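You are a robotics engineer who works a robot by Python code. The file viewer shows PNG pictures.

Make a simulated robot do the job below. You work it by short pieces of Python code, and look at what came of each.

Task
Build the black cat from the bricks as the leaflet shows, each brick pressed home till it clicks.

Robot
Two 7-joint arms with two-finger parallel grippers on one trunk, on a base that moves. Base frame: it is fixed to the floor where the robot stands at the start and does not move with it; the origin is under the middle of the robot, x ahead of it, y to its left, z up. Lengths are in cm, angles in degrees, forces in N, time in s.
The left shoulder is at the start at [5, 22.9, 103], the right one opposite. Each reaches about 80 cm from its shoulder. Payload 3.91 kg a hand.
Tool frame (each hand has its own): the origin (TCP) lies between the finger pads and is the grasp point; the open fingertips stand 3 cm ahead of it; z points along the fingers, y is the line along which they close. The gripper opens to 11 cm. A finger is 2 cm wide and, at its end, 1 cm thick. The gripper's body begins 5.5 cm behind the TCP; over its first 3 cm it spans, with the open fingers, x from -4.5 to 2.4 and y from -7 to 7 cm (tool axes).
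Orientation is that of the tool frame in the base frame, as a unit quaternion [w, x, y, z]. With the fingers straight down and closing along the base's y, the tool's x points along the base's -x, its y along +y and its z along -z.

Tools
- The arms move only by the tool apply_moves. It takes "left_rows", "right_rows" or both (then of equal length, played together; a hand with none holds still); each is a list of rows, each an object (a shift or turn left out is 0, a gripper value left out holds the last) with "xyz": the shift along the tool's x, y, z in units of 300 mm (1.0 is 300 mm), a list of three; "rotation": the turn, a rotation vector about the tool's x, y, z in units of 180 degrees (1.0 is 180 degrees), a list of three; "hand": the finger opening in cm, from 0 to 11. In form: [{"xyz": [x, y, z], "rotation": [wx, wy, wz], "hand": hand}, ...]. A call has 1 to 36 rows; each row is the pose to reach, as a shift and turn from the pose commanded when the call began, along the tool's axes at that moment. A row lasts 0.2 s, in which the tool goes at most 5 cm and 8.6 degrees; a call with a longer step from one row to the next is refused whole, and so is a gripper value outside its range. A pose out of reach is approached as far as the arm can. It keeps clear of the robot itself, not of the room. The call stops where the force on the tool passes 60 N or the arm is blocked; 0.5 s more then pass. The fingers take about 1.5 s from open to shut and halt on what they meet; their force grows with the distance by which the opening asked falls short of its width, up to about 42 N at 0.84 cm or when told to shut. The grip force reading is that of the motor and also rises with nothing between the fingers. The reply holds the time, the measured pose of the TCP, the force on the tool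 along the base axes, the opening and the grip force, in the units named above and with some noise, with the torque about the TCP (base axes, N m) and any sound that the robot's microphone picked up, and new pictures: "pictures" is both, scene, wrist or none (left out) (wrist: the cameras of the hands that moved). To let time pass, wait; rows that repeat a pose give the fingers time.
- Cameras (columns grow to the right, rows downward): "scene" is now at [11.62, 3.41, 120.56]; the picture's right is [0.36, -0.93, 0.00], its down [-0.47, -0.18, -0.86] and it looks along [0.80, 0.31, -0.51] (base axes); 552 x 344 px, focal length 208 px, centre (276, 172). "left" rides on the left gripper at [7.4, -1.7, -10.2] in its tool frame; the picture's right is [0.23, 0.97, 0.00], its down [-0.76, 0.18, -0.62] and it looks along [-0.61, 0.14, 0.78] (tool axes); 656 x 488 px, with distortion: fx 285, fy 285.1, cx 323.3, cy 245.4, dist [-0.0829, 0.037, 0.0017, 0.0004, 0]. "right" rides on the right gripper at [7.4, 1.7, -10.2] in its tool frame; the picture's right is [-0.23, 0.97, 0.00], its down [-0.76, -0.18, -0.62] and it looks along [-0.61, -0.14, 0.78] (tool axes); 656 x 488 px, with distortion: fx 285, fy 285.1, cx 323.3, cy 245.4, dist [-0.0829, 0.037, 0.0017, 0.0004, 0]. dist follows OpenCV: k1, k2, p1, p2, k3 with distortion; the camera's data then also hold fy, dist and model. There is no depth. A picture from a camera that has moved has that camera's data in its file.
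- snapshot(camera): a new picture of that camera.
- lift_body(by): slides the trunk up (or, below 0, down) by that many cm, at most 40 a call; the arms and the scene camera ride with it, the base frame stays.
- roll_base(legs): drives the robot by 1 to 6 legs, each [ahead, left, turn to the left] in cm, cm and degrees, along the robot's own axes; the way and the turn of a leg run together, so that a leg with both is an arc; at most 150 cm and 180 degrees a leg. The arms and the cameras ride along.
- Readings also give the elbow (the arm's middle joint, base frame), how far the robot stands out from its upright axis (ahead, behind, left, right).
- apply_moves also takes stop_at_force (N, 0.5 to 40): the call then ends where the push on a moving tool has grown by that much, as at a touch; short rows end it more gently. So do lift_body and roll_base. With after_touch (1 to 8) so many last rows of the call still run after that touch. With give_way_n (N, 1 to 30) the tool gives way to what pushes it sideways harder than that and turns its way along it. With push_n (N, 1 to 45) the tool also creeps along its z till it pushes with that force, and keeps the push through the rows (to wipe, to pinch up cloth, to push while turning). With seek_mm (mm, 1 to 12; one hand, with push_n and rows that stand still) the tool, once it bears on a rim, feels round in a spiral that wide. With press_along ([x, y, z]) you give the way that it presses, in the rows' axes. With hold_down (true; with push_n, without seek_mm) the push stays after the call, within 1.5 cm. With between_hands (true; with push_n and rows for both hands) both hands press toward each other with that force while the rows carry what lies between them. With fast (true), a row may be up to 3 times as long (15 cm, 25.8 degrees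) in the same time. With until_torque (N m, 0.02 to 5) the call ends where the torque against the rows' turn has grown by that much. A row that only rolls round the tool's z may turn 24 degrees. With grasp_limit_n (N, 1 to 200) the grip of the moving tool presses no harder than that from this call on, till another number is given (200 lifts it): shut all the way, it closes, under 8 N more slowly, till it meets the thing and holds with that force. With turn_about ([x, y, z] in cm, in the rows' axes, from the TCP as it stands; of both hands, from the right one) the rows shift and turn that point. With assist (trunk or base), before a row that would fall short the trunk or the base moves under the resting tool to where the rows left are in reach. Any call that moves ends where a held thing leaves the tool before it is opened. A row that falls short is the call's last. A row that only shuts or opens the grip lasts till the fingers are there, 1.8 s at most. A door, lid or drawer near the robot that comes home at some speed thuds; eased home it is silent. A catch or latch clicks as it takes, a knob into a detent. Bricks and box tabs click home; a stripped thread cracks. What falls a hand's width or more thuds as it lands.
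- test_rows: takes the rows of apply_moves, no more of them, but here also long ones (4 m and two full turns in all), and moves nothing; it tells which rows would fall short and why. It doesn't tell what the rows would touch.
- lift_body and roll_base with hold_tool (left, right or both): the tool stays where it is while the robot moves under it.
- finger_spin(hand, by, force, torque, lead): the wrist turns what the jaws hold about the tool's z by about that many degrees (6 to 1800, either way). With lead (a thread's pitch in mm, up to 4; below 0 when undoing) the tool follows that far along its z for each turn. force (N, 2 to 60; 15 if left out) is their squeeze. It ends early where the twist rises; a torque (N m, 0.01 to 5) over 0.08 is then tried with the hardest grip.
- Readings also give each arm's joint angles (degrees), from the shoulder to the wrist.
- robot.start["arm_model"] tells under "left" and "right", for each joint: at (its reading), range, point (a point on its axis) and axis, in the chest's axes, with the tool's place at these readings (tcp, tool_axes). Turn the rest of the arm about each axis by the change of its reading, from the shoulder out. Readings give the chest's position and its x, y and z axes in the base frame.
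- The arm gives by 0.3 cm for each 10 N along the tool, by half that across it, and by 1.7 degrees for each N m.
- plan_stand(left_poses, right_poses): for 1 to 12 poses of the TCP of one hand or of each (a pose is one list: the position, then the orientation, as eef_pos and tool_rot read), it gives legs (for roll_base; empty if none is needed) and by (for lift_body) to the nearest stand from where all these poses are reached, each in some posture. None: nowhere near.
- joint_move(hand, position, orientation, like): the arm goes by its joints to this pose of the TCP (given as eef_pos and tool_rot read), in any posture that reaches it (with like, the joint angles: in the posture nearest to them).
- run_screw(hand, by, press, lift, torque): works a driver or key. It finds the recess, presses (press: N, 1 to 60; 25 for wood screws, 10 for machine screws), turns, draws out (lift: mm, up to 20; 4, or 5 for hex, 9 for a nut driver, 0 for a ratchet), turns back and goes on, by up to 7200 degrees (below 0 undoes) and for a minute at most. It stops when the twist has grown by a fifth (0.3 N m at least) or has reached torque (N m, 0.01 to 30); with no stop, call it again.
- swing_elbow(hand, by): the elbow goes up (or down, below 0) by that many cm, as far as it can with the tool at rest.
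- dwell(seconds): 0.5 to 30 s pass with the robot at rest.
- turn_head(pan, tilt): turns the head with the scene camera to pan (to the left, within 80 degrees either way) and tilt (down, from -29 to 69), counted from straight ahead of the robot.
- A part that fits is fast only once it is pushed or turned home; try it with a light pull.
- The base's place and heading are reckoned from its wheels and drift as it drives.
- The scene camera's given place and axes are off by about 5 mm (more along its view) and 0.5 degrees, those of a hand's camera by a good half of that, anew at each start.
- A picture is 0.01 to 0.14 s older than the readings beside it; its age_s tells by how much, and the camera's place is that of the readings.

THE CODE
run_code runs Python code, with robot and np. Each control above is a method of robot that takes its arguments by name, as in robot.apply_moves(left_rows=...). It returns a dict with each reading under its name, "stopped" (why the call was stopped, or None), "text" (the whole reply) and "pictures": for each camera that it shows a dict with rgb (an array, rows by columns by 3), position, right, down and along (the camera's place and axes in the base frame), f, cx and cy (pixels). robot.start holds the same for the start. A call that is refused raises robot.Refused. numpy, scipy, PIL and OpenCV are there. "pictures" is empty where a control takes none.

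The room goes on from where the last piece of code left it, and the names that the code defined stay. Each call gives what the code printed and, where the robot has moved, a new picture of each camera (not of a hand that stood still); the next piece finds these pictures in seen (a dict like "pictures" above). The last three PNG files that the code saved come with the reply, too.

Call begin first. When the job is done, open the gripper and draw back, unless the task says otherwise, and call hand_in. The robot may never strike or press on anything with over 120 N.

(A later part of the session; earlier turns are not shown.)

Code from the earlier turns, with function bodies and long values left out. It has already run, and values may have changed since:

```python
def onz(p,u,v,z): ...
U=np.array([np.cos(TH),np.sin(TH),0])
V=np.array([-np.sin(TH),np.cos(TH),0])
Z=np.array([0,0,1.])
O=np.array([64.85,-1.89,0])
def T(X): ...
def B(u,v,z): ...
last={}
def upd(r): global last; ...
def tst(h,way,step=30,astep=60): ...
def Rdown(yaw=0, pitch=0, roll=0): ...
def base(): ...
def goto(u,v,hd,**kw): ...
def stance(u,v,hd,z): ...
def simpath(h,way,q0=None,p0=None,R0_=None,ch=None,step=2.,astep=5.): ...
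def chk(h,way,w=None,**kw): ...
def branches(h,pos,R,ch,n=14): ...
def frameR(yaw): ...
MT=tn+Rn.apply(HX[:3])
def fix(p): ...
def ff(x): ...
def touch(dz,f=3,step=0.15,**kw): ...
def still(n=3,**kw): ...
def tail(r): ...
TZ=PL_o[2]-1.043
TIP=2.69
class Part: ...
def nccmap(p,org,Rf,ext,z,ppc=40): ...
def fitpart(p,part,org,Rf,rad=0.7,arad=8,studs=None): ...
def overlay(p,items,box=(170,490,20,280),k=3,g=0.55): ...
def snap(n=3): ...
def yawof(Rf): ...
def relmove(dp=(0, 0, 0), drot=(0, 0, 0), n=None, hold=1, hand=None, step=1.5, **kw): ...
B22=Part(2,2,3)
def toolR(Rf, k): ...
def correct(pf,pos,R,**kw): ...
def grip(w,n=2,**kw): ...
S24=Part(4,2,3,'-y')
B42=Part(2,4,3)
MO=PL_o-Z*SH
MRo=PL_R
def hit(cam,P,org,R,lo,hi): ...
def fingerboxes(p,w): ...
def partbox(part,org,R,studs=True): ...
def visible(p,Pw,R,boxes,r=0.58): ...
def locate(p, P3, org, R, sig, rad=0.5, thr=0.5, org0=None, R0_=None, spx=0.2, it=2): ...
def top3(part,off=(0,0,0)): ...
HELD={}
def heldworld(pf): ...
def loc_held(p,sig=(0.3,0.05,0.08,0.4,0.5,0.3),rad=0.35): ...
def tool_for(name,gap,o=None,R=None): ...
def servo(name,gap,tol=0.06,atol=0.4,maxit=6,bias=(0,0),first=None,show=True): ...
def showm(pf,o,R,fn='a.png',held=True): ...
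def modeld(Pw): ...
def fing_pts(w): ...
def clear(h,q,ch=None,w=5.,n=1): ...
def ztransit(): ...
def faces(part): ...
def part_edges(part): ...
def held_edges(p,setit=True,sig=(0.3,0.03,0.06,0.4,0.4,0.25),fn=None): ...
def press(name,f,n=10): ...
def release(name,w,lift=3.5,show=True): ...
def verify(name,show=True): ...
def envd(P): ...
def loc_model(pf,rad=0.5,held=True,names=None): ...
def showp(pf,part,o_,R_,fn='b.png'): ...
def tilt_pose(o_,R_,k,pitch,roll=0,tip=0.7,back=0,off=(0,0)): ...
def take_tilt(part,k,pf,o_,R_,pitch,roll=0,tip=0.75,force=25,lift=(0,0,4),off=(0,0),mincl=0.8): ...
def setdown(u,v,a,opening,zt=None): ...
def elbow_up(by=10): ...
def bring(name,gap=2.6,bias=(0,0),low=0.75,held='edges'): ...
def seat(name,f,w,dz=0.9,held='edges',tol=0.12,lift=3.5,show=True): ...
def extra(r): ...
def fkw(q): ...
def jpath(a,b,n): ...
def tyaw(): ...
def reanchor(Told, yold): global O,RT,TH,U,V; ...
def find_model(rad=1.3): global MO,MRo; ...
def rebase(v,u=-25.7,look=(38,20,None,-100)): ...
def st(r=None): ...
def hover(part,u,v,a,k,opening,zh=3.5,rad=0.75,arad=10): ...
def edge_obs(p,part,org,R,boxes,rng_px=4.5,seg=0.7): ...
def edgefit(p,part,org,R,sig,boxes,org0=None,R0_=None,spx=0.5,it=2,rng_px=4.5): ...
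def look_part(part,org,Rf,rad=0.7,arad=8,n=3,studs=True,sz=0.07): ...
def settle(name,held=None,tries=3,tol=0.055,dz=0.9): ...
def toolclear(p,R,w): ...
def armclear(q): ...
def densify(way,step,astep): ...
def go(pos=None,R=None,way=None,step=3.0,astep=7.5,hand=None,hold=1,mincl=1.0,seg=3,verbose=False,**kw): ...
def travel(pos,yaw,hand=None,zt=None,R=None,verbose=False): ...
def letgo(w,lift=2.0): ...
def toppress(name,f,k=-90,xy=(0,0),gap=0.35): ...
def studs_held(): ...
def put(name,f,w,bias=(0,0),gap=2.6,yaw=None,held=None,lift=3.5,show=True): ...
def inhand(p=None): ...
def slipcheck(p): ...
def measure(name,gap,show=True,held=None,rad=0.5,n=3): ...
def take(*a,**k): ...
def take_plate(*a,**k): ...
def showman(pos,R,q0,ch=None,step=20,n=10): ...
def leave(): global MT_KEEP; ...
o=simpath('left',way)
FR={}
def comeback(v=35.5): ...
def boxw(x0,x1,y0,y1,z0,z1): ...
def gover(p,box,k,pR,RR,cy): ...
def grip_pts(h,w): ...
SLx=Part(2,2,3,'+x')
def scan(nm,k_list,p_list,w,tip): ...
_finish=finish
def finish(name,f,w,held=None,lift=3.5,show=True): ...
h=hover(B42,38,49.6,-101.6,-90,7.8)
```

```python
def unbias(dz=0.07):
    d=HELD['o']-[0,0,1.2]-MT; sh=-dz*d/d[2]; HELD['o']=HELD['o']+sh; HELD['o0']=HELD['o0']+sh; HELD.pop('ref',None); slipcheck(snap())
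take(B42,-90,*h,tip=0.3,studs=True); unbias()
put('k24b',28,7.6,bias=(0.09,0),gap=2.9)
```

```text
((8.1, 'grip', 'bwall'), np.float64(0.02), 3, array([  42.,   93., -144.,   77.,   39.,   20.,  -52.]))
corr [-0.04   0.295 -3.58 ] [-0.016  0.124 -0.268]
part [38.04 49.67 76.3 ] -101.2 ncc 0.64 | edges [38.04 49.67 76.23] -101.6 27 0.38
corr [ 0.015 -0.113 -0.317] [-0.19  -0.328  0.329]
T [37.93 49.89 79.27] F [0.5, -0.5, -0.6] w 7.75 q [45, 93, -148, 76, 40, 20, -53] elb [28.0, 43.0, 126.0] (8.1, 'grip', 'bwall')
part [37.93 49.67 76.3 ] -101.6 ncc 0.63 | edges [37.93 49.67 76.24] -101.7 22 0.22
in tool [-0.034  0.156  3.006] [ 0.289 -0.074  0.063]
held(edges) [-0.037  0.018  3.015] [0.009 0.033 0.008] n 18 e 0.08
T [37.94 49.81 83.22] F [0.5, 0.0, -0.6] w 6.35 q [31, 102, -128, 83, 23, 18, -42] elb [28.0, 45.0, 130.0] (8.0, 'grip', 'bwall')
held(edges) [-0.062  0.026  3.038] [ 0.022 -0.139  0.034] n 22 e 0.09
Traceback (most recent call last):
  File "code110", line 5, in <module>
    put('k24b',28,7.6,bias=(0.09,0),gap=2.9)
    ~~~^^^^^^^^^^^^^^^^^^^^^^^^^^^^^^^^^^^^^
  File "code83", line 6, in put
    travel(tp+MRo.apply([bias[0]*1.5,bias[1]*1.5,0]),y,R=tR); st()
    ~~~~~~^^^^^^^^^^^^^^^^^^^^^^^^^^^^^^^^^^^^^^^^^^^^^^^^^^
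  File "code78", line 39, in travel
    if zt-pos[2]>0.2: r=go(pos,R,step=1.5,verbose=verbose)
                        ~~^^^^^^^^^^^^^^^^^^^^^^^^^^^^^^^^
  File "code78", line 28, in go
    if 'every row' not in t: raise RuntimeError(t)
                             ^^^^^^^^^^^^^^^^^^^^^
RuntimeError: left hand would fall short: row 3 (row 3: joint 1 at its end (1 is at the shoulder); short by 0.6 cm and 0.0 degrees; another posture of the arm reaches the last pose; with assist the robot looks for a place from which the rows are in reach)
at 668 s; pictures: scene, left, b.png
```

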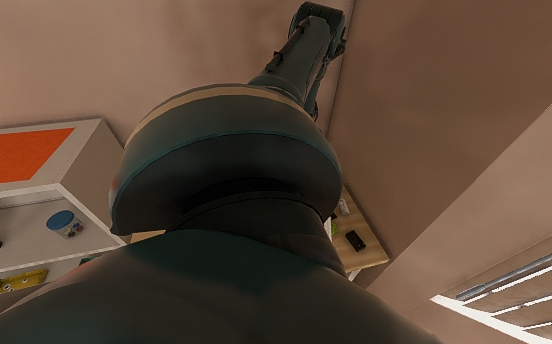

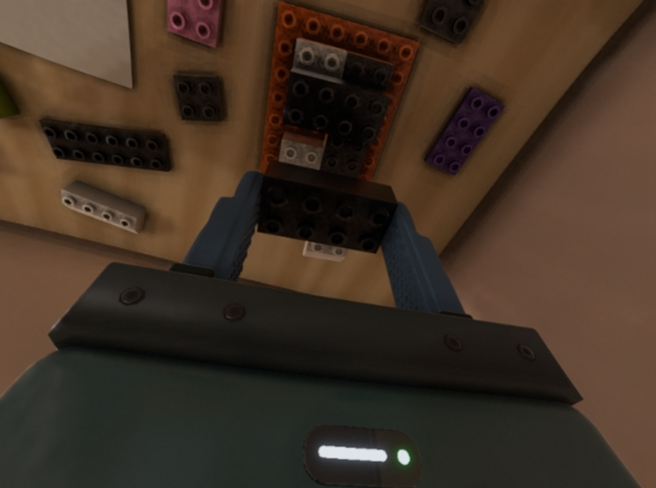

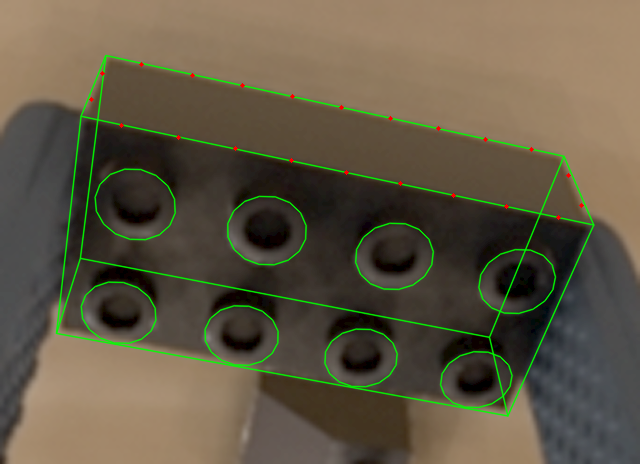

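```python
st()
travel(B(38,32,91),-95); st()
rebase(35,look=(38,21,None,-90)); slipcheck(snap())
put('k24b',28,7.6,bias=(0.09,0),gap=2.9)
```

```text
T [39.09 17.31 89.38] F [-0.8, -0.5, -0.3] w 6.35 q [-67, 129, -28, 73, 17, 33, 114] elb [22.0, 24.0, 133.0] (10.5, 'grip', 'bwall')
T [37.89 31.71 91.  ] F [-0.3, -0.2, 0.2] w 6.35 q [-33, 118, -57, 93, 8, 21, 92] elb [25.0, 33.0, 137.0] (11.2, 'grip', 'leaf')
base (array([-25.762,  35.06 ]), np.float64(-89.46206193949412)) None
T [37.99 21.26 92.43] F [-0.5, 0.5, 0.2] w 6.35 q [-30, 120, -61, 95, 10, 21, 94] elb [25.0, 22.0, 139.0] (11.3, 'grip', 'leaf')
coarse shift [ 0.068 -0.167  0.   ] -0.000748759872333693 0.77 0.66 8
model [39.104 17.325 77.003] yaw 5.47 n 13/15 e 0.40
base now (array([-25.843,  35.058]), np.float64(-89.26371574714574))
T [39.07 17.57 84.66] F [0.0, -0.9, 0.0] w 6.35 q [-59, 112, -32, 80, 7, 21, 107] elb [26.0, 20.0, 131.0] (6.6, 'grip', 'model')
model [38.976 17.51  76.991] yaw 5.76 n 14/16 e 0.21
  >> k24b offset [0.124 0.07  2.914] rot [-0.01 -0.41 -0.14]
model [39.196 17.485 76.965] yaw 5.64 n 14/16 e 0.22
  >> k24b offset [0.111 0.022 0.66 ] rot [ 0.17 -0.07 -0.08]
STOPPED stopped in row 6 (left hand): the force on the tool changed by as much as was asked; the commanded pose now lies on the row's line, as far along as the tool got
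model [39.045 17.518 77.048] yaw 5.65 n 13/16 e 0.19
  >> k24b offset [0.18  0.019 0.414] rot [ 0.09 -0.05 -0.15]
STOPPED stopped in row 3 (left hand): the force on the tool changed by as much as was asked; the commanded pose now lies on the row's line, as far along as the tool got
model [38.879 17.323 76.994] yaw 5.60 n 14/16 e 0.22
  >> k24b offset [ 0.002 -0.005  0.369] rot [ 0.14 -0.24  0.01]
T [38.92 17.53 82.18] F [-0.6, -0.5, 2.3] w 6.35 q [-64, 105, -19, 76, -18, 21, 126] elb [28.0, 23.0, 128.0] (3.9, 'grip', 'model')
grip 40.9
T [38.96 17.32 81.85] F [-3.2, 3.5, 27.8] w 6.25 q [-64, 100, -13, 74, -34, 24, 137] elb [28.0, 25.0, 127.0] (3.6, 'grip', 'model')
  * ['heard: click']
model [38.973 17.371 76.93 ] yaw 5.68 n 15/18 e 0.19
  >> k24b offset [ 0.006 -0.001  0.007] rot [ 0.11 -0.33 -0.01]
unload [-0.26, 0.51, 2.04] [0.1, 0.3, 0.6] None
T [39.14 17.37 85.38] F [0.0, 1.0, -1.1] w 7.67 q [-43, 106, -36, 80, -25, 23, 131] elb [28.0, 24.0, 131.0] (7.2, 'grip', 'model')
model [39.001 17.423 76.949] yaw 5.51 n 21/23 e 0.16
  verify k24b [ 0.011  0.003 -0.116] [-0.238  0.206 -0.09 ] 17 0.11
at 690 s; pictures: scene, right, left, c.png, a.png
```

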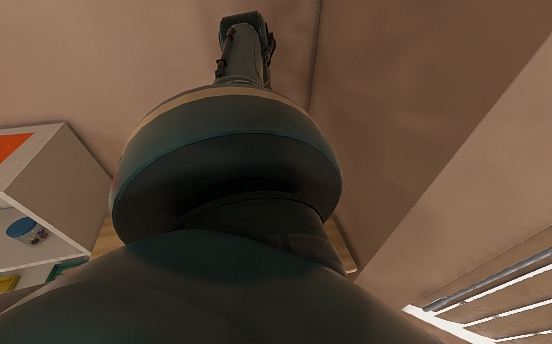

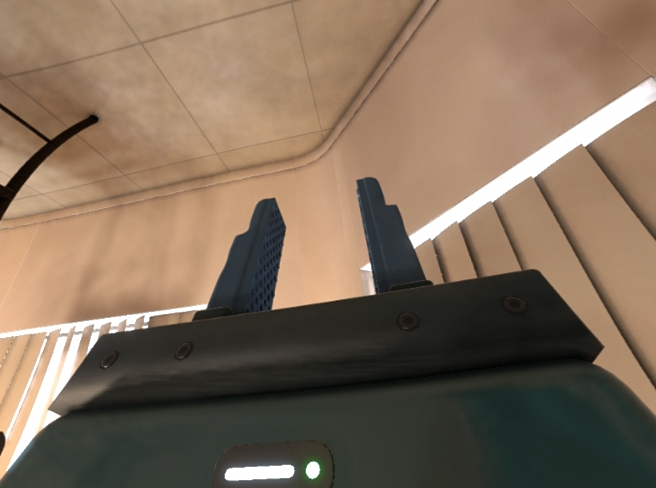

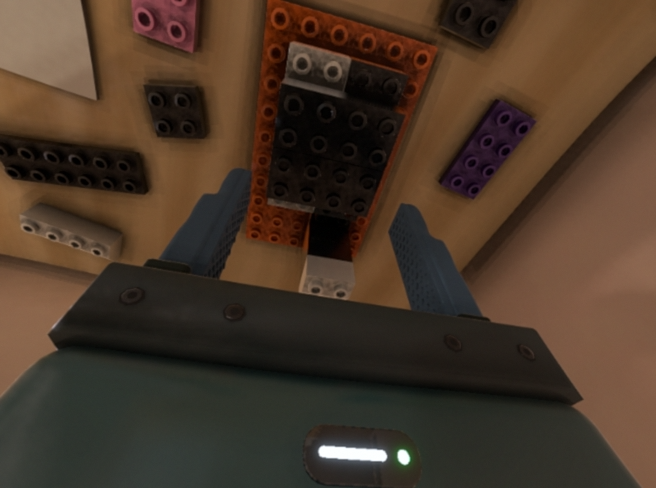

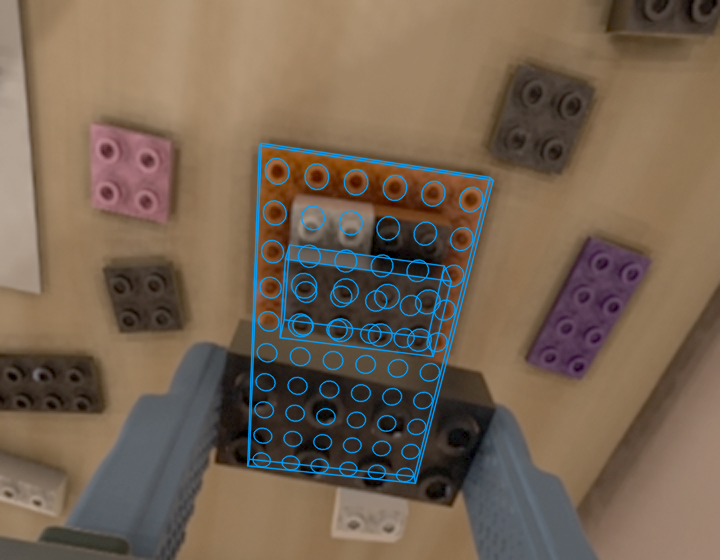

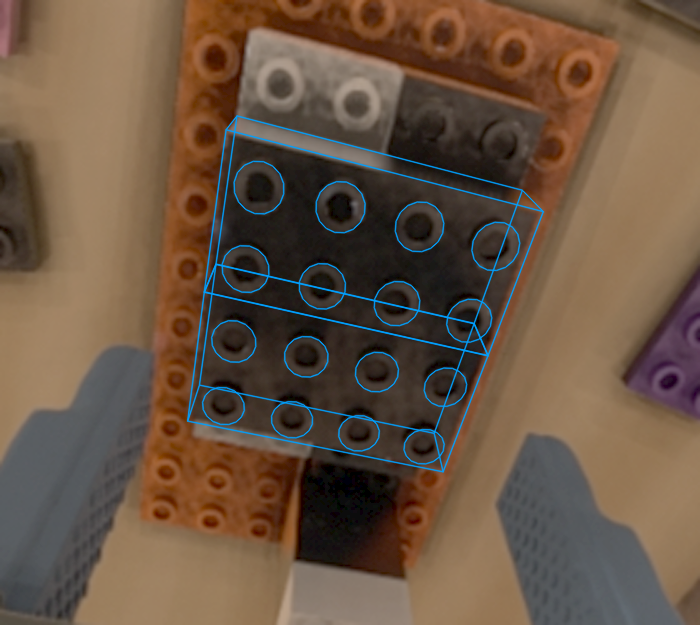

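```python
pf=fix(snap()); o_,R_,sc=fitpart(pf,S24,B(21,5.2,TZ),frameR(81),0.9,8); print(T(o_),yawof(R_),sc)
tp=o_+Z*(TIP+0.3); tR=toolR(R_,-180); print(toolclear(tp,tR,7.8))
showman(tp,tR,[50,85,-110,90,-90,35,150],step=22)
print(); showman(tp,tR,[-60,125,-20,90,-10,20,110],step=22,n=5)
way=[(B(33,9,90),Rdown(-99)),(B(30,6,85),Rdown(-99)),(tp+Z*4,tR),(tp,tR)]
print([toolclear(p,R_,7.8) for p,R_ in densify(way,3,10)]); st()
```

```text
[21.258  4.815 76.299] 79.20914646753138 [0.847 0.862 0.851 0.84 ]
(1.2, 'wrist', 'rwall')

   [-14, 41, 7, 92, -138, 82, 165] [18.0, 34.0, 104.0] (-4.2, 'fore', 'leaf') 7
   [-11, 30, 16, 92, -149, 89, 155] [13.0, 34.0, 100.0] (-3.6, 'fore', 'leaf') 15
   [-7, 19, 26, 92, -160, 94, 145] [8.0, 32.0, 98.0] (-2.6, 'fore', 'leaf') 4
[(8.3, 'grip', 'model'), (9.5, 'grip', 'model'), (7.7, 'wrist', 'rwall'), (5.6, 'wrist', 'rwall'), (4.6, 'wrist', 'rwall'), (3.6, 'wrist', 'rwall'), (2.5, 'wrist', 'rwall'), (2.1, 'wrist', 'rwall'), (1.6, 'wrist', 'rwall'), (1.2, 'wrist', 'rwall'), (1.2, 'wrist', 'rwall'), (1.2, 'wrist', 'rwall')]
T [39.14 17.37 85.38] F [0.0, 1.0, -1.1] w 7.67 q [-43, 106, -36, 80, -25, 23, 131] elb [28.0, 24.0, 131.0] (7.2, 'grip', 'model')
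at 690 s; pictures: none, as the robot has not moved
```

```python
WS=(T(o_),yawof(R_))
for stn in [(-25.8,35,-89.3,126.5),(-25.8,30,-89.3,126.5),(-33,30,-89.3,126.5),(-33,30,-89.3,120),(-25.8,26,-89.3,126.5)]:
    ch=stance(*stn)
    for pitch in (0,10):
        tp,tR=tilt_pose(o_,R_,-180,pitch,tip=0.4)
        b=branches('left',tp,tR,ch,n=16)
        b=[a for a in b if a[3][5]>0]
        print(stn,pitch,toolclear(tp,tR,7.8),[(a[1][0],a[1][1][0]+a[1][2][0],a[2],a[3].astype(int).tolist()) for a in b[:2]])
```

```text
(-25.8, 35, -89.3, 126.5) 0 (1.2, 'wrist', 'rwall') [(2.3, 'fr', 10, [54, -12, 103, 93, 128, 74, 78]), (2.3, 'fr', 10, [25, -10, 69, 93, 153, 93, 101])]
(-25.8, 35, -89.3, 126.5) 10 (2.8, 'grip', 'rwall') [(4.0, 'fl', 11, [48, -12, 102, 97, 144, 81, 73]), (3.6, 'fl', 10, [41, -13, 93, 97, 150, 85, 79])]
(-25.8, 30, -89.3, 126.5) 0 (1.2, 'wrist', 'rwall') [(2.3, 'fr', 10, [71, 82, -129, 100, -109, 35, -162]), (2.3, 'fr', 9, [62, 82, -118, 100, -110, 36, -163])]
(-25.8, 30, -89.3, 126.5) 10 (2.8, 'grip', 'rwall') []
(-33, 30, -89.3, 126.5) 0 (1.2, 'wrist', 'rwall') [(2.3, 'fr', 21, [37, -1, 91, 88, 143, 87, 80]), (1.1, 'fr', 22, [45, -1, 99, 88, 136, 82, 74])]
(-33, 30, -89.3, 126.5) 10 (2.8, 'grip', 'rwall') [(4.0, 'fl', 9, [36, 0, 95, 90, 154, 90, 75]), (2.2, 'fr', 16, [43, 1, 102, 90, 147, 86, 68])]
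(-33, 30, -89.3, 120) 0 (1.2, 'wrist', 'rwall') [(2.3, 'fr', 15, [36, -1, 82, 98, 144, 99, 81]), (1.2, 'fr', 20, [44, -2, 90, 98, 136, 94, 75])]
(-33, 30, -89.3, 120) 10 (2.8, 'grip', 'rwall') [(4.0, 'fl', 9, [35, 0, 88, 100, 154, 102, 77]), (2.0, 'fr', 17, [43, 0, 94, 100, 146, 98, 70])]
(-25.8, 26, -89.3, 126.5) 0 (1.2, 'wrist', 'rwall') [(2.3, 'fr', 13, [65, 87, -125, 104, -116, 33, -159]), (2.3, 'fr', 12, [54, 87, -115, 104, -116, 34, -159])]
(-25.8, 26, -89.3, 126.5) 10 (2.8, 'grip', 'rwall') [(3.5, 'fr', 3, [30, -14, 95, 106, 161, 93, 73]), (2.0, 'fl', 1, [-64, 91, -2, 106, -133, 20, -145])]
at 690 s; pictures: none, as the robot has not moved
```

```python
tp=B(*WS[0])+Z*(TIP+0.3); tR=Rdown(WS[1]-180)
for stn in [(-44,32,-89.3,126.5),(-44,28,-89.3,126.5)]:
    ch=stance(*stn); print(stn)
    showman(tp,tR,[70,55,-120,50,-50,45,130],ch,step=25,n=6)
way=[(B(8,5.5,86),tR),(tp+Z*4.5,tR),(tp,tR)]
pa=way[0][0]; print([toolclear(pa+(way[1][0]-pa)*s,tR,7.8) for s in np.linspace(0,1,8)])
```

```text
(-44, 32, -89.3, 126.5)
   [75, 72, -146, 57, -38, 34, 127] [8.0, 18.0, 122.0] (2.3, 'fore', 'rwall') 1
   [65, 75, -128, 57, -50, 37, 133] [9.0, 19.0, 121.0] (2.3, 'fore', 'rwall') 18
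   [53, 76, -109, 57, -59, 40, 136] [9.0, 21.0, 120.0] (2.3, 'fore', 'rwall') 35
   [39, 77, -90, 57, -67, 43, 138] [9.0, 22.0, 120.0] (2.3, 'fore', 'rwall') 33
   [26, 76, -71, 57, -74, 46, 140] [9.0, 23.0, 119.0] (2.3, 'fore', 'rwall') 32
   [13, 75, -51, 57, -82, 50, 141] [8.0, 24.0, 117.0] (2.0, 'fore', 'leaf') 31
   [2, 71, -32, 57, -91, 55, 141] [8.0, 26.0, 116.0] (1.5, 'fore', 'leaf') 30
   [-5, 65, -14, 57, -102, 62, 140] [7.0, 27.0, 113.0] (1.2, 'fore', 'leaf') 31
(-44, 28, -89.3, 126.5)
   [67, 80, -132, 63, -51, 34, 132] [9.0, 18.0, 123.0] (2.3, 'fore', 'rwall') 15
   [52, 81, -113, 63, -58, 36, 135] [9.0, 19.0, 122.0] (2.3, 'fore', 'rwall') 34
   [37, 82, -94, 63, -63, 38, 137] [9.0, 20.0, 121.0] (2.3, 'fore', 'rwall') 35
   [22, 82, -75, 63, -68, 40, 138] [9.0, 21.0, 121.0] (2.3, 'fore', 'rwall') 33
   [7, 81, -56, 63, -73, 42, 139] [9.0, 22.0, 120.0] (2.3, 'fore', 'rwall') 32
   [-7, 78, -37, 63, -80, 46, 141] [9.0, 23.0, 119.0] (2.3, 'fore', 'rwall') 31
   [-17, 74, -18, 63, -89, 51, 141] [9.0, 25.0, 117.0] (1.9, 'fore', 'leaf') 30
[(1.6, 'wrist', 'rwall'), (1.6, 'wrist', 'rwall'), (1.5, 'wrist', 'rwall'), (1.4, 'grip', 'leaf'), (1.1, 'grip', 'leaf'), (0.8, 'grip', 'leaf'), (1.3, 'wrist', 'rwall'), (1.2, 'wrist', 'rwall')]
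at 690 s; pictures: none, as the robot has not moved
```

```python
travel(B(36,11,96),-150,hand=4.0); st()
r=upd(robot.swing_elbow(hand='left',by=-4)); st()
go(B(35,12,110),Rdown(-165)); st()
```

```text
T [35.83 11.26 95.92] F [1.1, -0.5, -0.4] w 3.95 q [-19, 119, -46, 94, -40, 32, 86] elb [25.0, 25.0, 140.0] (6.6, 'grip', 'rwall')
T [35.81 11.26 95.94] F [0.3, -0.2, 0.3] w 3.95 q [10, 110, -58, 94, -66, 45, 101] elb [27.0, 31.0, 136.0] (6.6, 'grip', 'rwall')
T [ 35.23  12.08 110.08] F [0.0, 0.0, 1.0] w 3.95 q [22, 126, -56, 101, -58, 59, 82] elb [23.0, 36.0, 143.0] (7.4, 'grip', 'rwall')
at 699 s; pictures: scene, left
```

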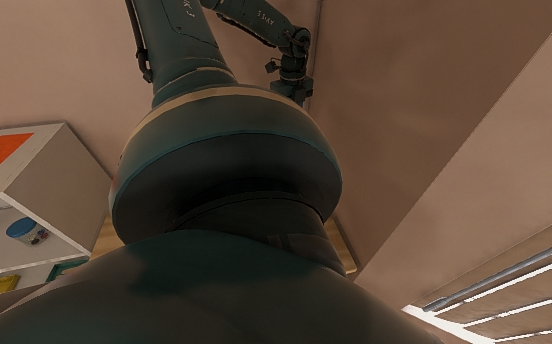

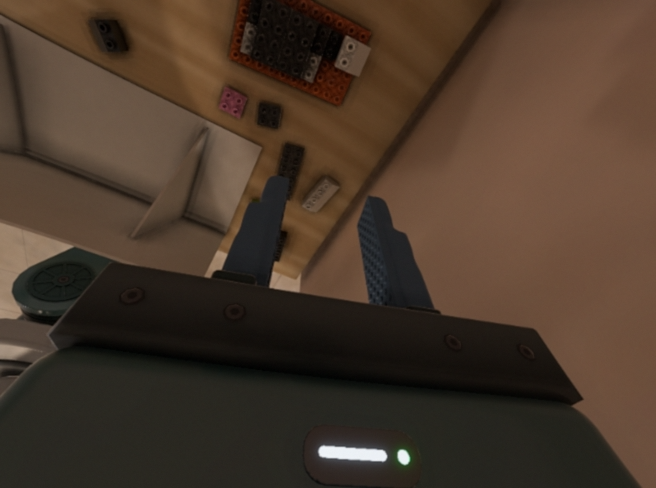

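```python
go(B(36,17,110),Rdown(-175)); st()
keep=(T(MO),yawof(MRo))
r=goto(-44,30,base()[1]); assert not r['stopped']; st()
go(B(23,9,109),Rdown(-178)); st()
find_model(); reanchor(*keep); print(base())
way=[(B(23,7.6,100),Rdown(-178)),(B(23,7.6,86),Rdown(-178))]
print([toolclear(p,R_,4.0) for p,R_ in densify(way,4,10)])
o=simpath('left',way); print([armclear(q)[0] for q,e in o],o[-1])
```

```text
T [ 36.11  17.03 109.99] F [0.1, -1.8, 0.3] w 3.95 q [29, 131, -66, 103, -57, 58, 66] elb [22.0, 39.0, 144.0] (9.8, 'grip', 'bwall')
base (array([-44.515,  29.701]), np.float64(-89.76371574714574)) None
T [ 17.73  11.44 109.82] F [-0.3, 0.7, 0.4] w 3.95 q [29, 131, -66, 103, -57, 58, 66] elb [4.0, 33.0, 144.0] (4.4, 'fing', 'leaf')
T [ 22.84   8.93 109.16] F [-0.9, -0.2, -0.7] w 3.95 q [26, 121, -62, 88, -57, 64, 58] elb [6.0, 31.0, 141.0] (4.2, 'grip', 'rwall')
Traceback (most recent call last):
  File "code116", line 6, in <module>
    find_model(); reanchor(*keep); print(base())
    ~~~~~~~~~~^^
  File "code72", line 15, in find_model
    o,R,sc=fitpart(pf,BASE,MO-Z*PH,MRo,rad,3,studs=P3[:,:2]); print('coarse shift',T(o+Z*PH)-T(MO),yawof(R)-yawof(MRo),sc.mean().round(2),sc.min().round(2),len(sc))
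           ~~~~~~~^^^^^^^^^^^^^^^^^^^^^^^^^^^^^^^^^^^^^^^^^^
  File "code45", line 34, in fitpart
    S_=part.studs if studs is None else np.array(studs); m=np.abs(S_).max(0)+rad+1.5+np.abs(S_).max()*np.radians(arad); ext=(-m[0],m[0],-m[1],m[1]); ppc=40
                                                           ~~~~~~~~~~~~~~^^^
ValueError: zero-size array to reduction operation maximum which has no identity
at 703 s; pictures: scene, right, left
```

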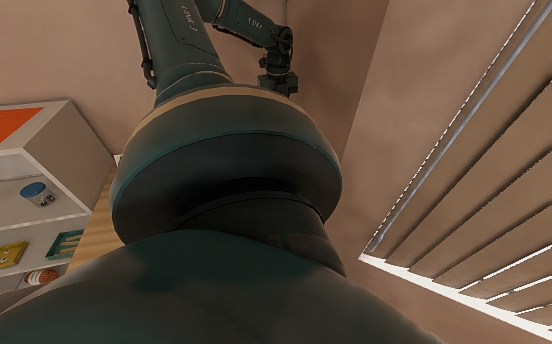

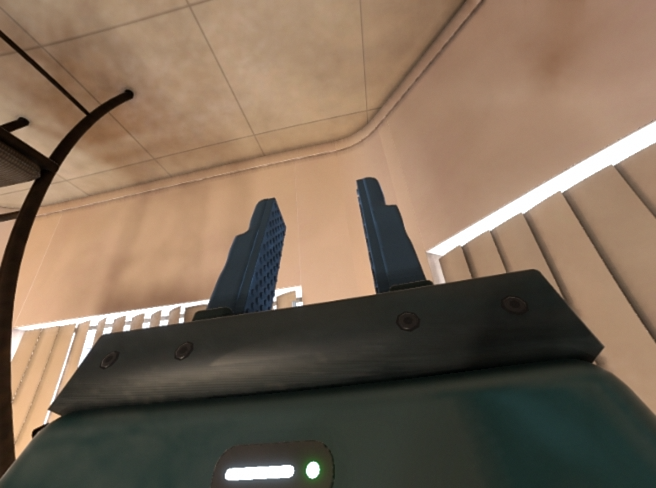

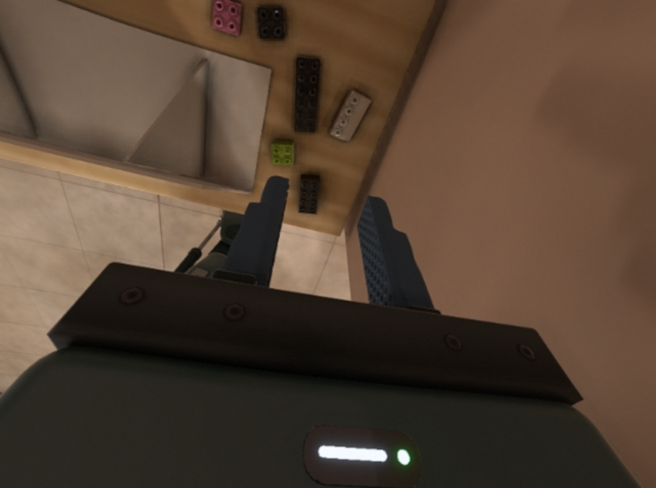

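```python
pf=fix(snap())
for pt,(tt,aa) in ((S24,WS),(B22,FR['g'])):
    o_,R_,sc=fitpart(pf,pt,B(*tt),frameR(aa),0.75,5); print(T(o_)-tt,yawof(R_)-aa,sc.mean())
print(T(onz(pf,272,69,TZ+0.3)),T(onz(pf,340,236,TZ)))
way=[(B(23,7.6,100),Rdown(-178)),(B(23,7.6,86),Rdown(-178))]
print([toolclear(p,R_,4.0) for p,R_ in densify(way,4,10)])
o=simpath('left',way); print([armclear(q)[0] for q,e in o],o[-1])
```

```text
[-0.276 -0.161  0.   ] -0.4474917743633995 0.7539637
[-0.174 -0.117  0.   ] 0.8944943291625975 0.7068312
[23.951 16.396 76.599] [-0.185 -0.495 76.299]
[(3.9, 'grip', 'rwall'), (3.4, 'grip', 'rwall'), (3.0, 'grip', 'rwall'), (2.8, 'grip', 'leaf'), (2.8, 'grip', 'leaf'), (3.0, 'grip', 'leaf'), (3.0, 'grip', 'rwall')]
[6.2, 5.9, 5.7, 5.4, 5.1, 5.1, 5.1, 5.1, 5.1, 5.1, 5.1, 4.1] (array([ 19.615,  91.863, -71.968,  69.832, -63.698,  42.937,  58.271]), np.float64(0.0006112308712356937))
at 703 s; pictures: none, as the robot has not moved
```

```python
shift=U*(-0.22)+V*(-0.14); O=O+shift; MO=MO+shift
go(way=way,step=2.5,seg=2,verbose=True)
if armclear(last['left_joint angles'])[0]<4: elbow_up(3)
way=[(B(22.5,6.5,85),Rdown(-140)),(B(21.3,5.2,83.5),Rdown(-101))]
print([toolclear(p,R_,7.8) for p,R_ in densify(way,4,10)])
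go(way=way,hand=7.8,seg=3,verbose=True)
h=look_part(S24,B(*WS[0]),frameR(WS[1])); showp(h[0],S24,h[1],h[2])
```

```text
T [ 23.05   8.42 104.61] F [-0.5, -0.1, 0.5] w 3.95 q [25, 116, -64, 86, -59, 58, 59] elb [7.0, 30.0, 138.0] (3.8, 'grip', 'rwall')
T [23.55  7.7  99.89] F [-0.6, 0.4, -0.1] w 3.95 q [22, 110, -65, 83, -61, 54, 60] elb [9.0, 28.0, 136.0] (3.1, 'grip', 'rwall')
T [23.16  7.99 95.36] F [0.5, 0.0, -0.1] w 3.95 q [21, 106, -68, 81, -62, 49, 60] elb [9.0, 27.0, 133.0] (2.5, 'grip', 'leaf')
T [23.03  7.66 90.66] F [-0.1, 0.0, 0.4] w 3.95 q [19, 99, -69, 77, -64, 45, 60] elb [10.0, 25.0, 130.0] (2.8, 'grip', 'leaf')
T [23.39  7.83 85.98] F [0.1, 0.2, 0.1] w 3.95 q [17, 92, -70, 70, -63, 43, 58] elb [10.0, 24.0, 126.0] (3.1, 'grip', 'rwall')
[(2.6, 'grip', 'rwall'), (2.2, 'grip', 'rwall'), (2.0, 'grip', 'rwall'), (1.9, 'grip', 'rwall'), (2.0, 'grip', 'rwall'), (2.2, 'grip', 'rwall'), (1.9, 'wrist', 'rwall'), (1.6, 'wrist', 'rwall')]
T [23.08  7.11 85.64] F [-0.1, 0.5, -0.3] w 7.77 q [17, 91, -69, 69, -65, 43, 79] elb [10.0, 24.0, 126.0] (2.0, 'grip', 'rwall')
T [22.38  6.42 84.86] F [0.9, 0.1, 0.1] w 7.77 q [18, 89, -68, 69, -68, 44, 100] elb [10.0, 24.0, 125.0] (1.7, 'grip', 'rwall')
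T [21.8   5.78 84.1 ] F [-0.2, 0.7, 0.6] w 7.77 q [18, 88, -67, 69, -71, 44, 122] elb [10.0, 23.0, 124.0] (2.0, 'grip', 'rwall')
T [21.39  5.19 83.9 ] F [0.3, 0.8, 0.8] w 7.77 q [18, 87, -67, 69, -71, 44, 141] elb [10.0, 23.0, 124.0] (1.6, 'wrist', 'rwall')
part [21.38  4.57 76.3 ] 79.2 ncc 0.78 | edges [21.37  4.57 76.32] 79.2 46 0.23
at 712 s; pictures: scene, left, b.png
```

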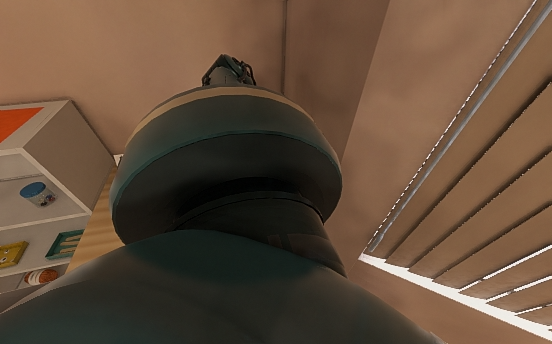

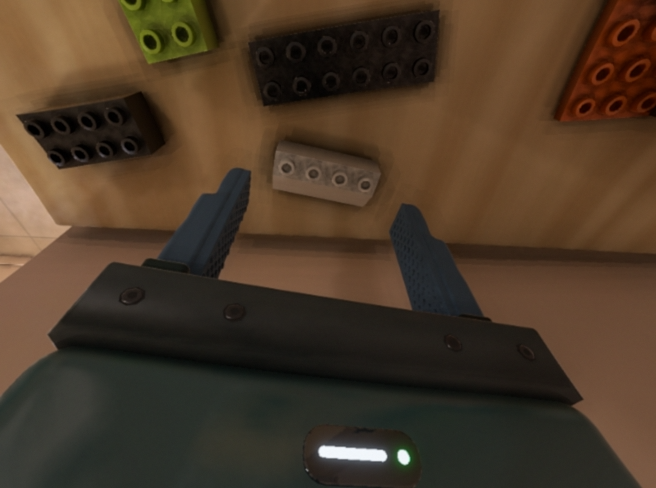

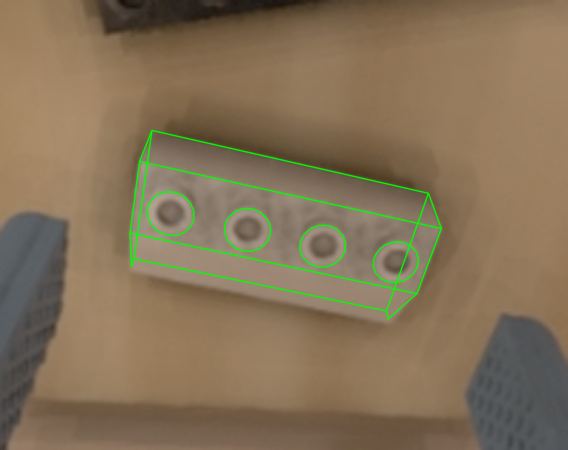

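```python
take(S24,-180,*h,tip=0.3,off=(0,0.2),lift=4.5)
go(way=[(B(22.5,6.5,85),Rdown(-140)),(B(23,7.7,86),Rdown(-178))],seg=4); slipcheck(snap())
go(way=[(B(23,7.7,100),Rdown(-178)),(B(22,9,110),Rdown(-178)),(B(17,13,111),Rdown(-178))],seg=3); st(); slipcheck(snap())
```

```text
((1.2, 'wrist', 'rwall'), np.float64(0.0), 32, array([ 18.,  79., -67.,  59., -72.,  43., 139.]))
corr [-0.041 -0.416 -4.089] [ 0.555 -0.164  0.191]
part [21.37  4.57 76.3 ] 79.2 ncc 0.00 | edges [21.23  4.63 76.29] 79.2 47 0.23
corr [-0.052  0.045 -0.382] [-0.172 -0.18   0.385]
T [21.46  4.91 79.24] F [-0.6, -0.2, -0.2] w 7.77 q [18, 79, -67, 60, -73, 43, 140] elb [9.0, 22.0, 120.0] (1.2, 'wrist', 'rwall')
part [21.23  4.63 76.3 ] 79.2 ncc 0.00 | edges [21.35  4.61 76.29] 79.3 48 0.23
in tool [-0.277 -0.07   2.993] [ 0.385 -0.006  0.114]
held(edges) [-0.276  0.024  2.99 ] [ 0.019 -0.129 -0.01 ] n 39 e 0.21
T [21.21  5.   83.8 ] F [-0.3, 0.1, 0.2] w 6.29 q [18, 87, -67, 70, -73, 44, 144] elb [10.0, 23.0, 124.0] (1.3, 'wrist', 'rwall')
held(edges) [-0.263  0.021  2.98 ] [ 0.041 -0.097 -0.028] n 39 e 0.16
T [ 16.82  12.71 110.93] F [0.3, 0.1, -0.6] w 6.29 q [30, 134, -67, 106, -57, 59, 63] elb [3.0, 35.0, 145.0] (5.4, 'fing', 'leaf')
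at 727 s; pictures: scene, left, b.png
```

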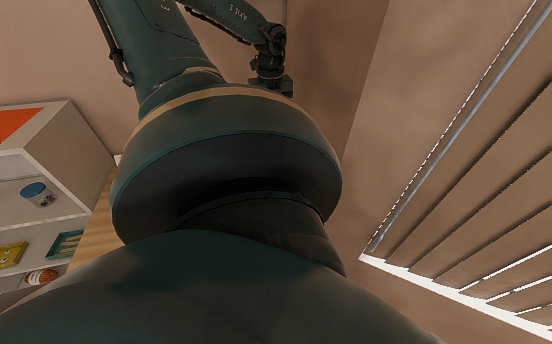

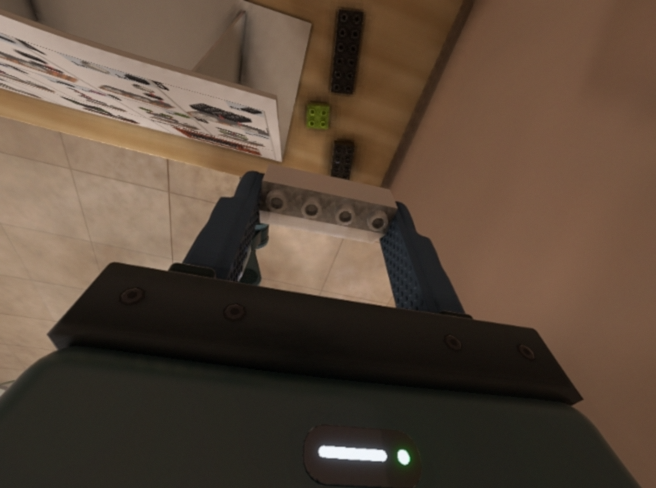

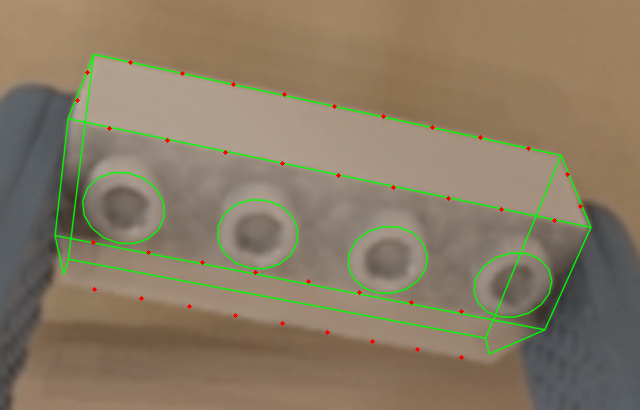

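```python
def back(v=34.5,yaw=-175):
    keep=(T(MO),yawof(MRo)); bu,bv=base()[0]
    c=min(clear('left',last['left_joint angles'],stance(uu,vv,base()[1],last['chest position'][2]),last['left_gripper_width']) for uu,vv in zip(np.linspace(bu,-25.9,8),np.linspace(bv,v,8))); print(c); assert c[0]>3
    r=goto(-25.9,v,base()[1]); assert not r['stopped']; st()
    go(B(37,19,ztransit()+3),Rdown(yaw)); st()
    find_model(); reanchor(*keep); print('base',base())
    if HELD: slipcheck(snap())
back()
put('ws4',34,7.6)
```

```text
(4.8, 'fing', 'leaf')
base (array([-25.133,  34.914]), np.float64(-89.16371574714573)) None
T [ 35.59  17.84 111.04] F [-0.6, -0.2, -0.4] w 6.29 q [30, 134, -67, 106, -57, 59, 63] elb [21.0, 40.0, 145.0] (10.3, 'grip', 'bwall')
T [37.02 18.94 92.45] F [-0.7, 0.1, -0.4] w 6.29 q [26, 111, -83, 96, -65, 35, 68] elb [27.0, 34.0, 136.0] (8.8, 'grip', 'bwall')
coarse shift [-0.024  0.159  0.   ] -0.11189916407471578 0.76 0.69 16
model [38.974 17.583 76.998] yaw 5.50 n 34/34 e 0.29
base (array([-25.063,  34.76 ]), np.float64(-89.15933804480484))
T [37.39 19.07 86.41] F [0.6, 0.2, 0.3] w 6.29 q [23, 102, -87, 89, -65, 29, 67] elb [29.0, 32.0, 131.0] (8.2, 'grip', 'model')
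model [39.005 17.406 77.038] yaw 5.57 n 23/23 e 0.38
  >> ws4 offset [-0.216  0.016  2.483] rot [-0.51 -0.48 -0.2 ]
model [38.964 17.362 77.056] yaw 5.51 n 22/22 e 0.39
  >> ws4 offset [-0.089  0.064  0.806] rot [-0.18 -0.59  0.17]
model [39.139 17.253 76.98 ] yaw 5.48 n 21/21 e 0.43
  >> ws4 offset [-0.093  0.071  0.818] rot [-0.05 -0.1   0.18]
model [39.025 17.408 77.068] yaw 5.52 n 22/22 e 0.40
  >> ws4 offset [-0.088  0.061  0.889] rot [ 0.01 -0.12  0.19]
STOPPED stopped in row 8 (left hand): the force on the tool changed by as much as was asked; the commanded pose now lies on the row's line, as far along as the tool got
model [39.017 17.367 76.938] yaw 5.60 n 22/22 e 0.34
  >> ws4 offset [-0.161 -0.089  0.317] rot [-0.02 -0.36  0.2 ]
STOPPED stopped in row 3 (left hand): the force on the tool changed by as much as was asked; the commanded pose now lies on the row's line, as far along as the tool got
model [38.991 17.265 76.904] yaw 5.51 n 22/22 e 0.39
  >> ws4 offset [-0.057  0.056  0.319] rot [-0.02 -0.31  0.19]
STOPPED stopped in row 4 (left hand): the force on the tool changed by as much as was asked; the commanded pose now lies on the row's line, as far along as the tool got
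model [39.049 17.425 77.078] yaw 5.28 n 22/22 e 0.38
  >> ws4 offset [-0.005 -0.05   0.25 ] rot [-0.01 -0.22 -0.01]
T [37.37 18.72 83.99] F [-0.9, 0.4, 2.6] w 6.29 q [22, 98, -87, 86, -66, 27, 68] elb [29.0, 31.0, 129.0] (5.9, 'grip', 'model')
grip 41.0
T [37.54 18.78 83.66] F [-5.6, 1.2, 36.2] w 6.25 q [22, 97, -87, 84, -65, 27, 67] elb [29.0, 31.0, 129.0] (5.5, 'grip', 'model')
  * ['heard: click']
model [38.972 17.317 76.998] yaw 5.30 n 21/22 e 0.37
  >> ws4 offset [-0.002 -0.046 -0.078] rot [-0.03 -0.31  0.07]
unload [-0.72, 0.18, 4.5] [1.1, 0.5, 1.5] None
T [37.25 18.73 87.08] F [0.5, 0.8, -0.3] w 7.65 q [21, 103, -84, 91, -67, 30, 70] elb [29.0, 32.0, 132.0] (8.8, 'grip', 'bwall')
model [38.958 17.339 76.996] yaw 5.25 n 22/22 e 0.34
  verify ws4 [-0.006 -0.017 -0.033] [-0.478 -0.043 -0.026] 48 0.18
at 755 s; pictures: scene, right, left, c.png, a.png
```

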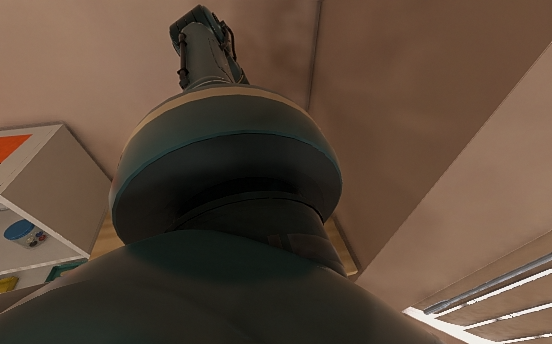

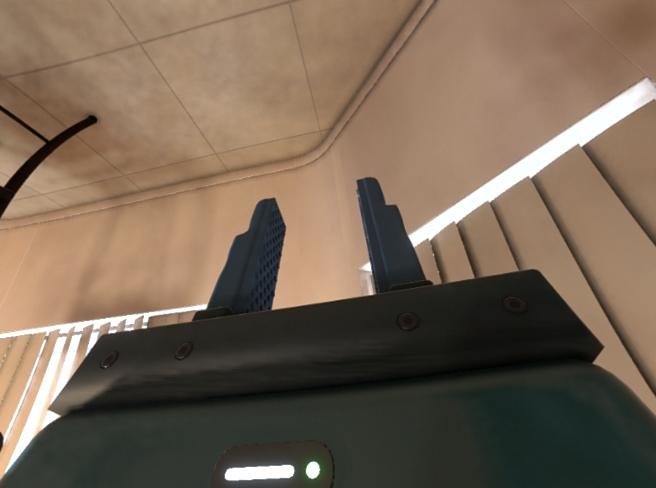

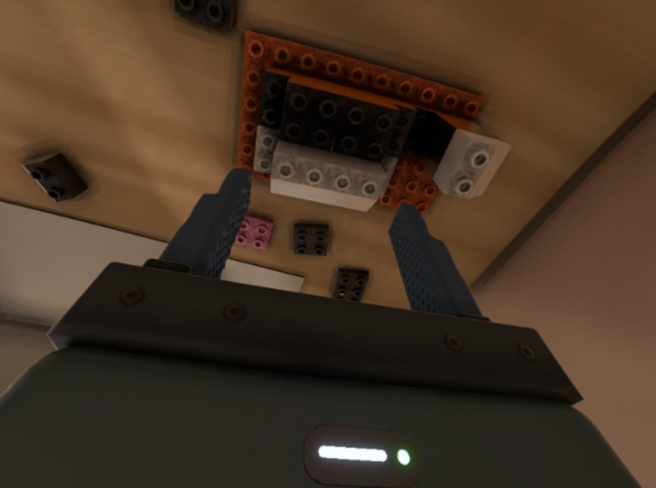

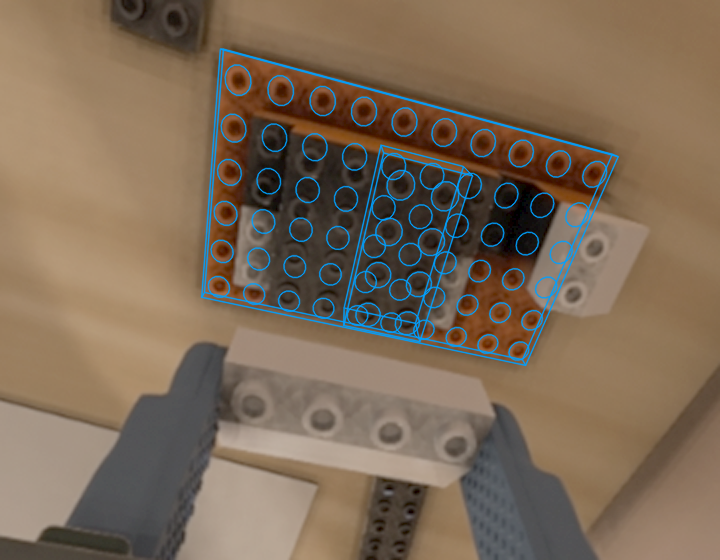

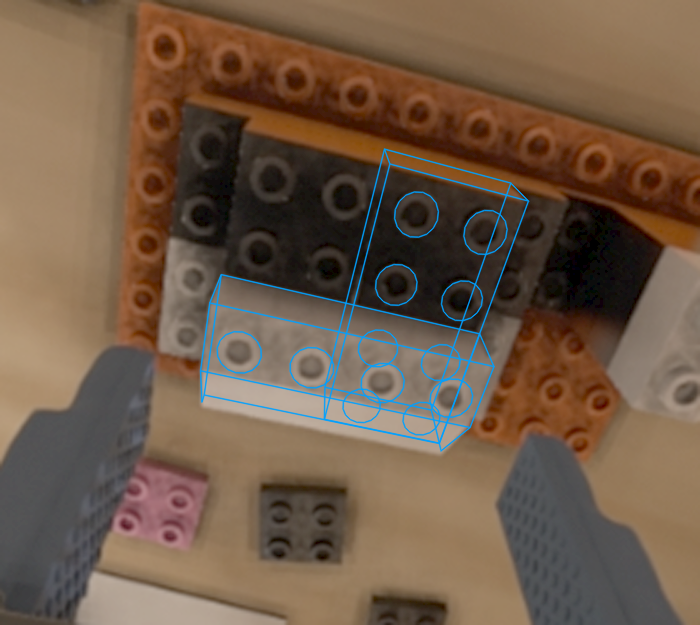

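```python
def out(u=-48,v=30):
    travel(B(36,15,96),-130,hand=4.0); st()
    go(B(35,17,110),Rdown(-120)); st()
    bu,bv=base()[0]
    c=min(clear('left',last['left_joint angles'],stance(uu,vv,base()[1],last['chest position'][2]),last['left_gripper_width']) for uu,vv in zip(np.linspace(bu,u,8),np.linspace(bv,v,8))); print(c); assert c[0]>3
    keep=(T(MO),yawof(MRo))
    r=goto(u,v,base()[1]); assert not r['stopped']; st()
    go(B(11,12,110),Rdown(-100)); st()
    find_model(); reanchor(*keep); print(base())
out()
tp=B(*FR['k24'][0])+Z*(TIP+0.3); tR=Rdown(FR['k24'][1])
way=[(B(7,9,102),Rdown(-95)),(tp+Z*5,tR),(tp,tR)]
print(min(toolclear(p,R_,7.8) for p,R_ in densify(way,2,10)),chk('left',way),tst('left',way,step=3))
```

```text
T [35.95 15.12 96.  ] F [-0.4, -0.4, 0.6] w 3.98 q [13, 115, -68, 100, -63, 37, 118] elb [27.0, 32.0, 138.0] (9.2, 'grip', 'leaf')
T [ 35.22  17.1  109.85] F [-0.7, -0.3, 0.1] w 3.98 q [22, 135, -66, 108, -52, 52, 119] elb [21.0, 37.0, 146.0] (11.8, 'fing', 'leaf')
(3.8, 'fing', 'leaf')
base (array([-48.196,  29.75 ]), np.float64(-89.25933804480485)) None
T [ 12.22  12.34 109.85] F [1.1, 0.5, -0.5] w 3.98 q [22, 135, -66, 108, -52, 52, 119] elb [-2.0, 32.0, 146.0] (7.4, 'fing', 'leaf')
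T [ 10.87  12.03 109.94] F [-0.6, -0.1, -0.1] w 3.98 q [17, 138, -64, 110, -47, 48, 137] elb [-3.0, 31.0, 148.0] (7.9, 'fing', 'leaf')
coarse shift [ 0.268 -0.365  0.   ] 0.14866252193274399 0.58 0.03 13
model [39.262 16.964 76.944] yaw 5.09 n 14/18 e 0.21
(array([-48.566,  29.884]), np.float64(-89.10385602492372))
(3.7, 'wrist', 'rwall') ((3.7, 'wrist', 'rwall'), np.float64(2.57), 1, array([-64., 105., -10.,  89., -58.,  16., 171.])) left hand would fall short: row 12 (row 12: joint 1, 7 at its end (1 is at the shoulder); short by 2.4 cm and 0.0 degrees; another posture of the arm reaches the last pose; with assist the robot looks for a place from which the rows are in reach)
at 765 s; pictures: scene, right, left, c.png
```

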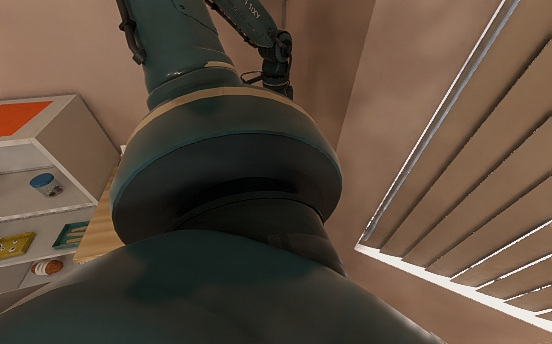

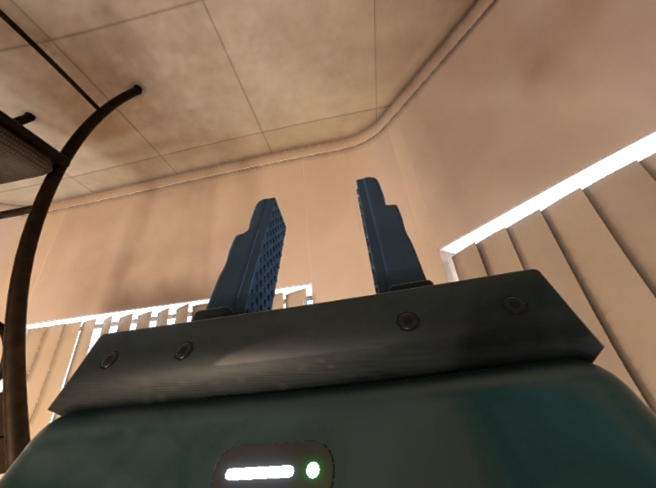

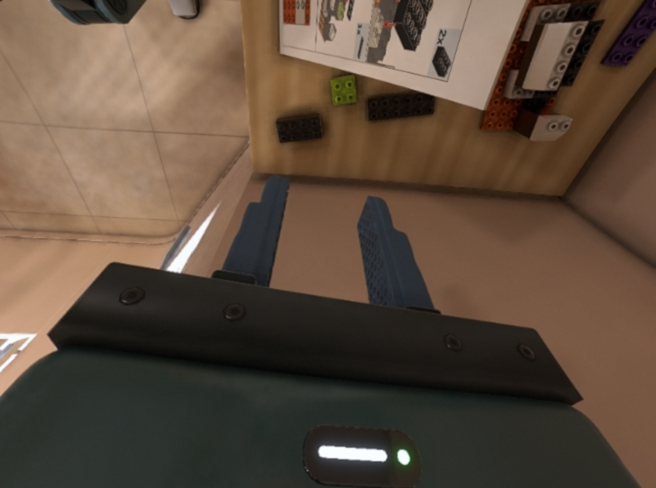

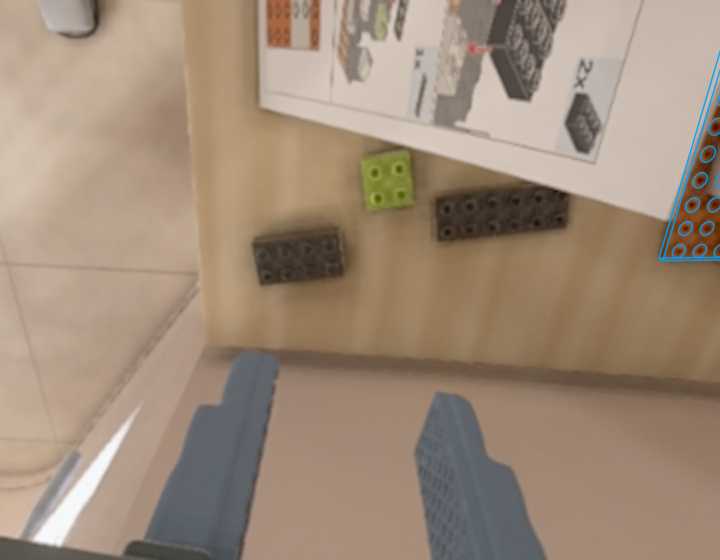

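```python
go(way=[(B(7,9,102),Rdown(-100)),(B(7,8.5,90),Rdown(-100))],hand=7.8); st()
r=upd(robot.lift_body(by=-8,hold_tool='left')); extra(r); st()
way=[(tp+Z*5,tR),(tp,tR)]
print(chk('left',way),tst('left',way,step=2,astep=5))
showman(tp,tR,last['left_joint angles'],n=5)
```

```text
T [ 6.96  8.57 89.92] F [-1.0, 0.4, -0.7] w 7.78 q [-18, 112, -46, 104, -72, 24, 166] elb [4.0, 21.0, 136.0] (4.7, 'wrist', 'rwall')
T [ 7.01  8.49 90.07] F [0.1, -0.1, 0.3] w 7.78 q [-3, 123, -55, 111, -61, 30, 156] elb [1.0, 24.0, 134.0] (4.7, 'wrist', 'rwall')
((3.7, 'wrist', 'rwall'), np.float64(0.0), 2, array([-45., 116., -30.,  99., -49.,  15., 170.])) every row is in reach
   [-61, 131, -32, 99, 42, 13, 92] [-1.0, 8.0, 127.0] (2.7, 'elbow', 'rwall') 5
   [-58, 128, -31, 99, 28, 12, 104] [-0.0, 9.0, 127.0] (4.1, 'elbow', 'rwall') 7
   [-56, 126, -31, 99, 13, 11, 117] [1.0, 10.0, 127.0] (4.8, 'fore', 'rwall') 9
   [-54, 124, -30, 99, -2, 10, 130] [1.0, 11.0, 127.0] (4.8, 'fore', 'rwall') 11
   [-52, 122, -30, 99, -17, 11, 143] [2.0, 12.0, 127.0] (4.8, 'fore', 'rwall') 14
   [-49, 120, -30, 99, -32, 12, 156] [2.0, 14.0, 127.0] (4.8, 'fore', 'rwall') 16
   [-46, 117, -30, 99, -47, 14, 168] [3.0, 15.0, 127.0] (4.8, 'fore', 'rwall') 3
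at 770 s; pictures: scene, right, left
```

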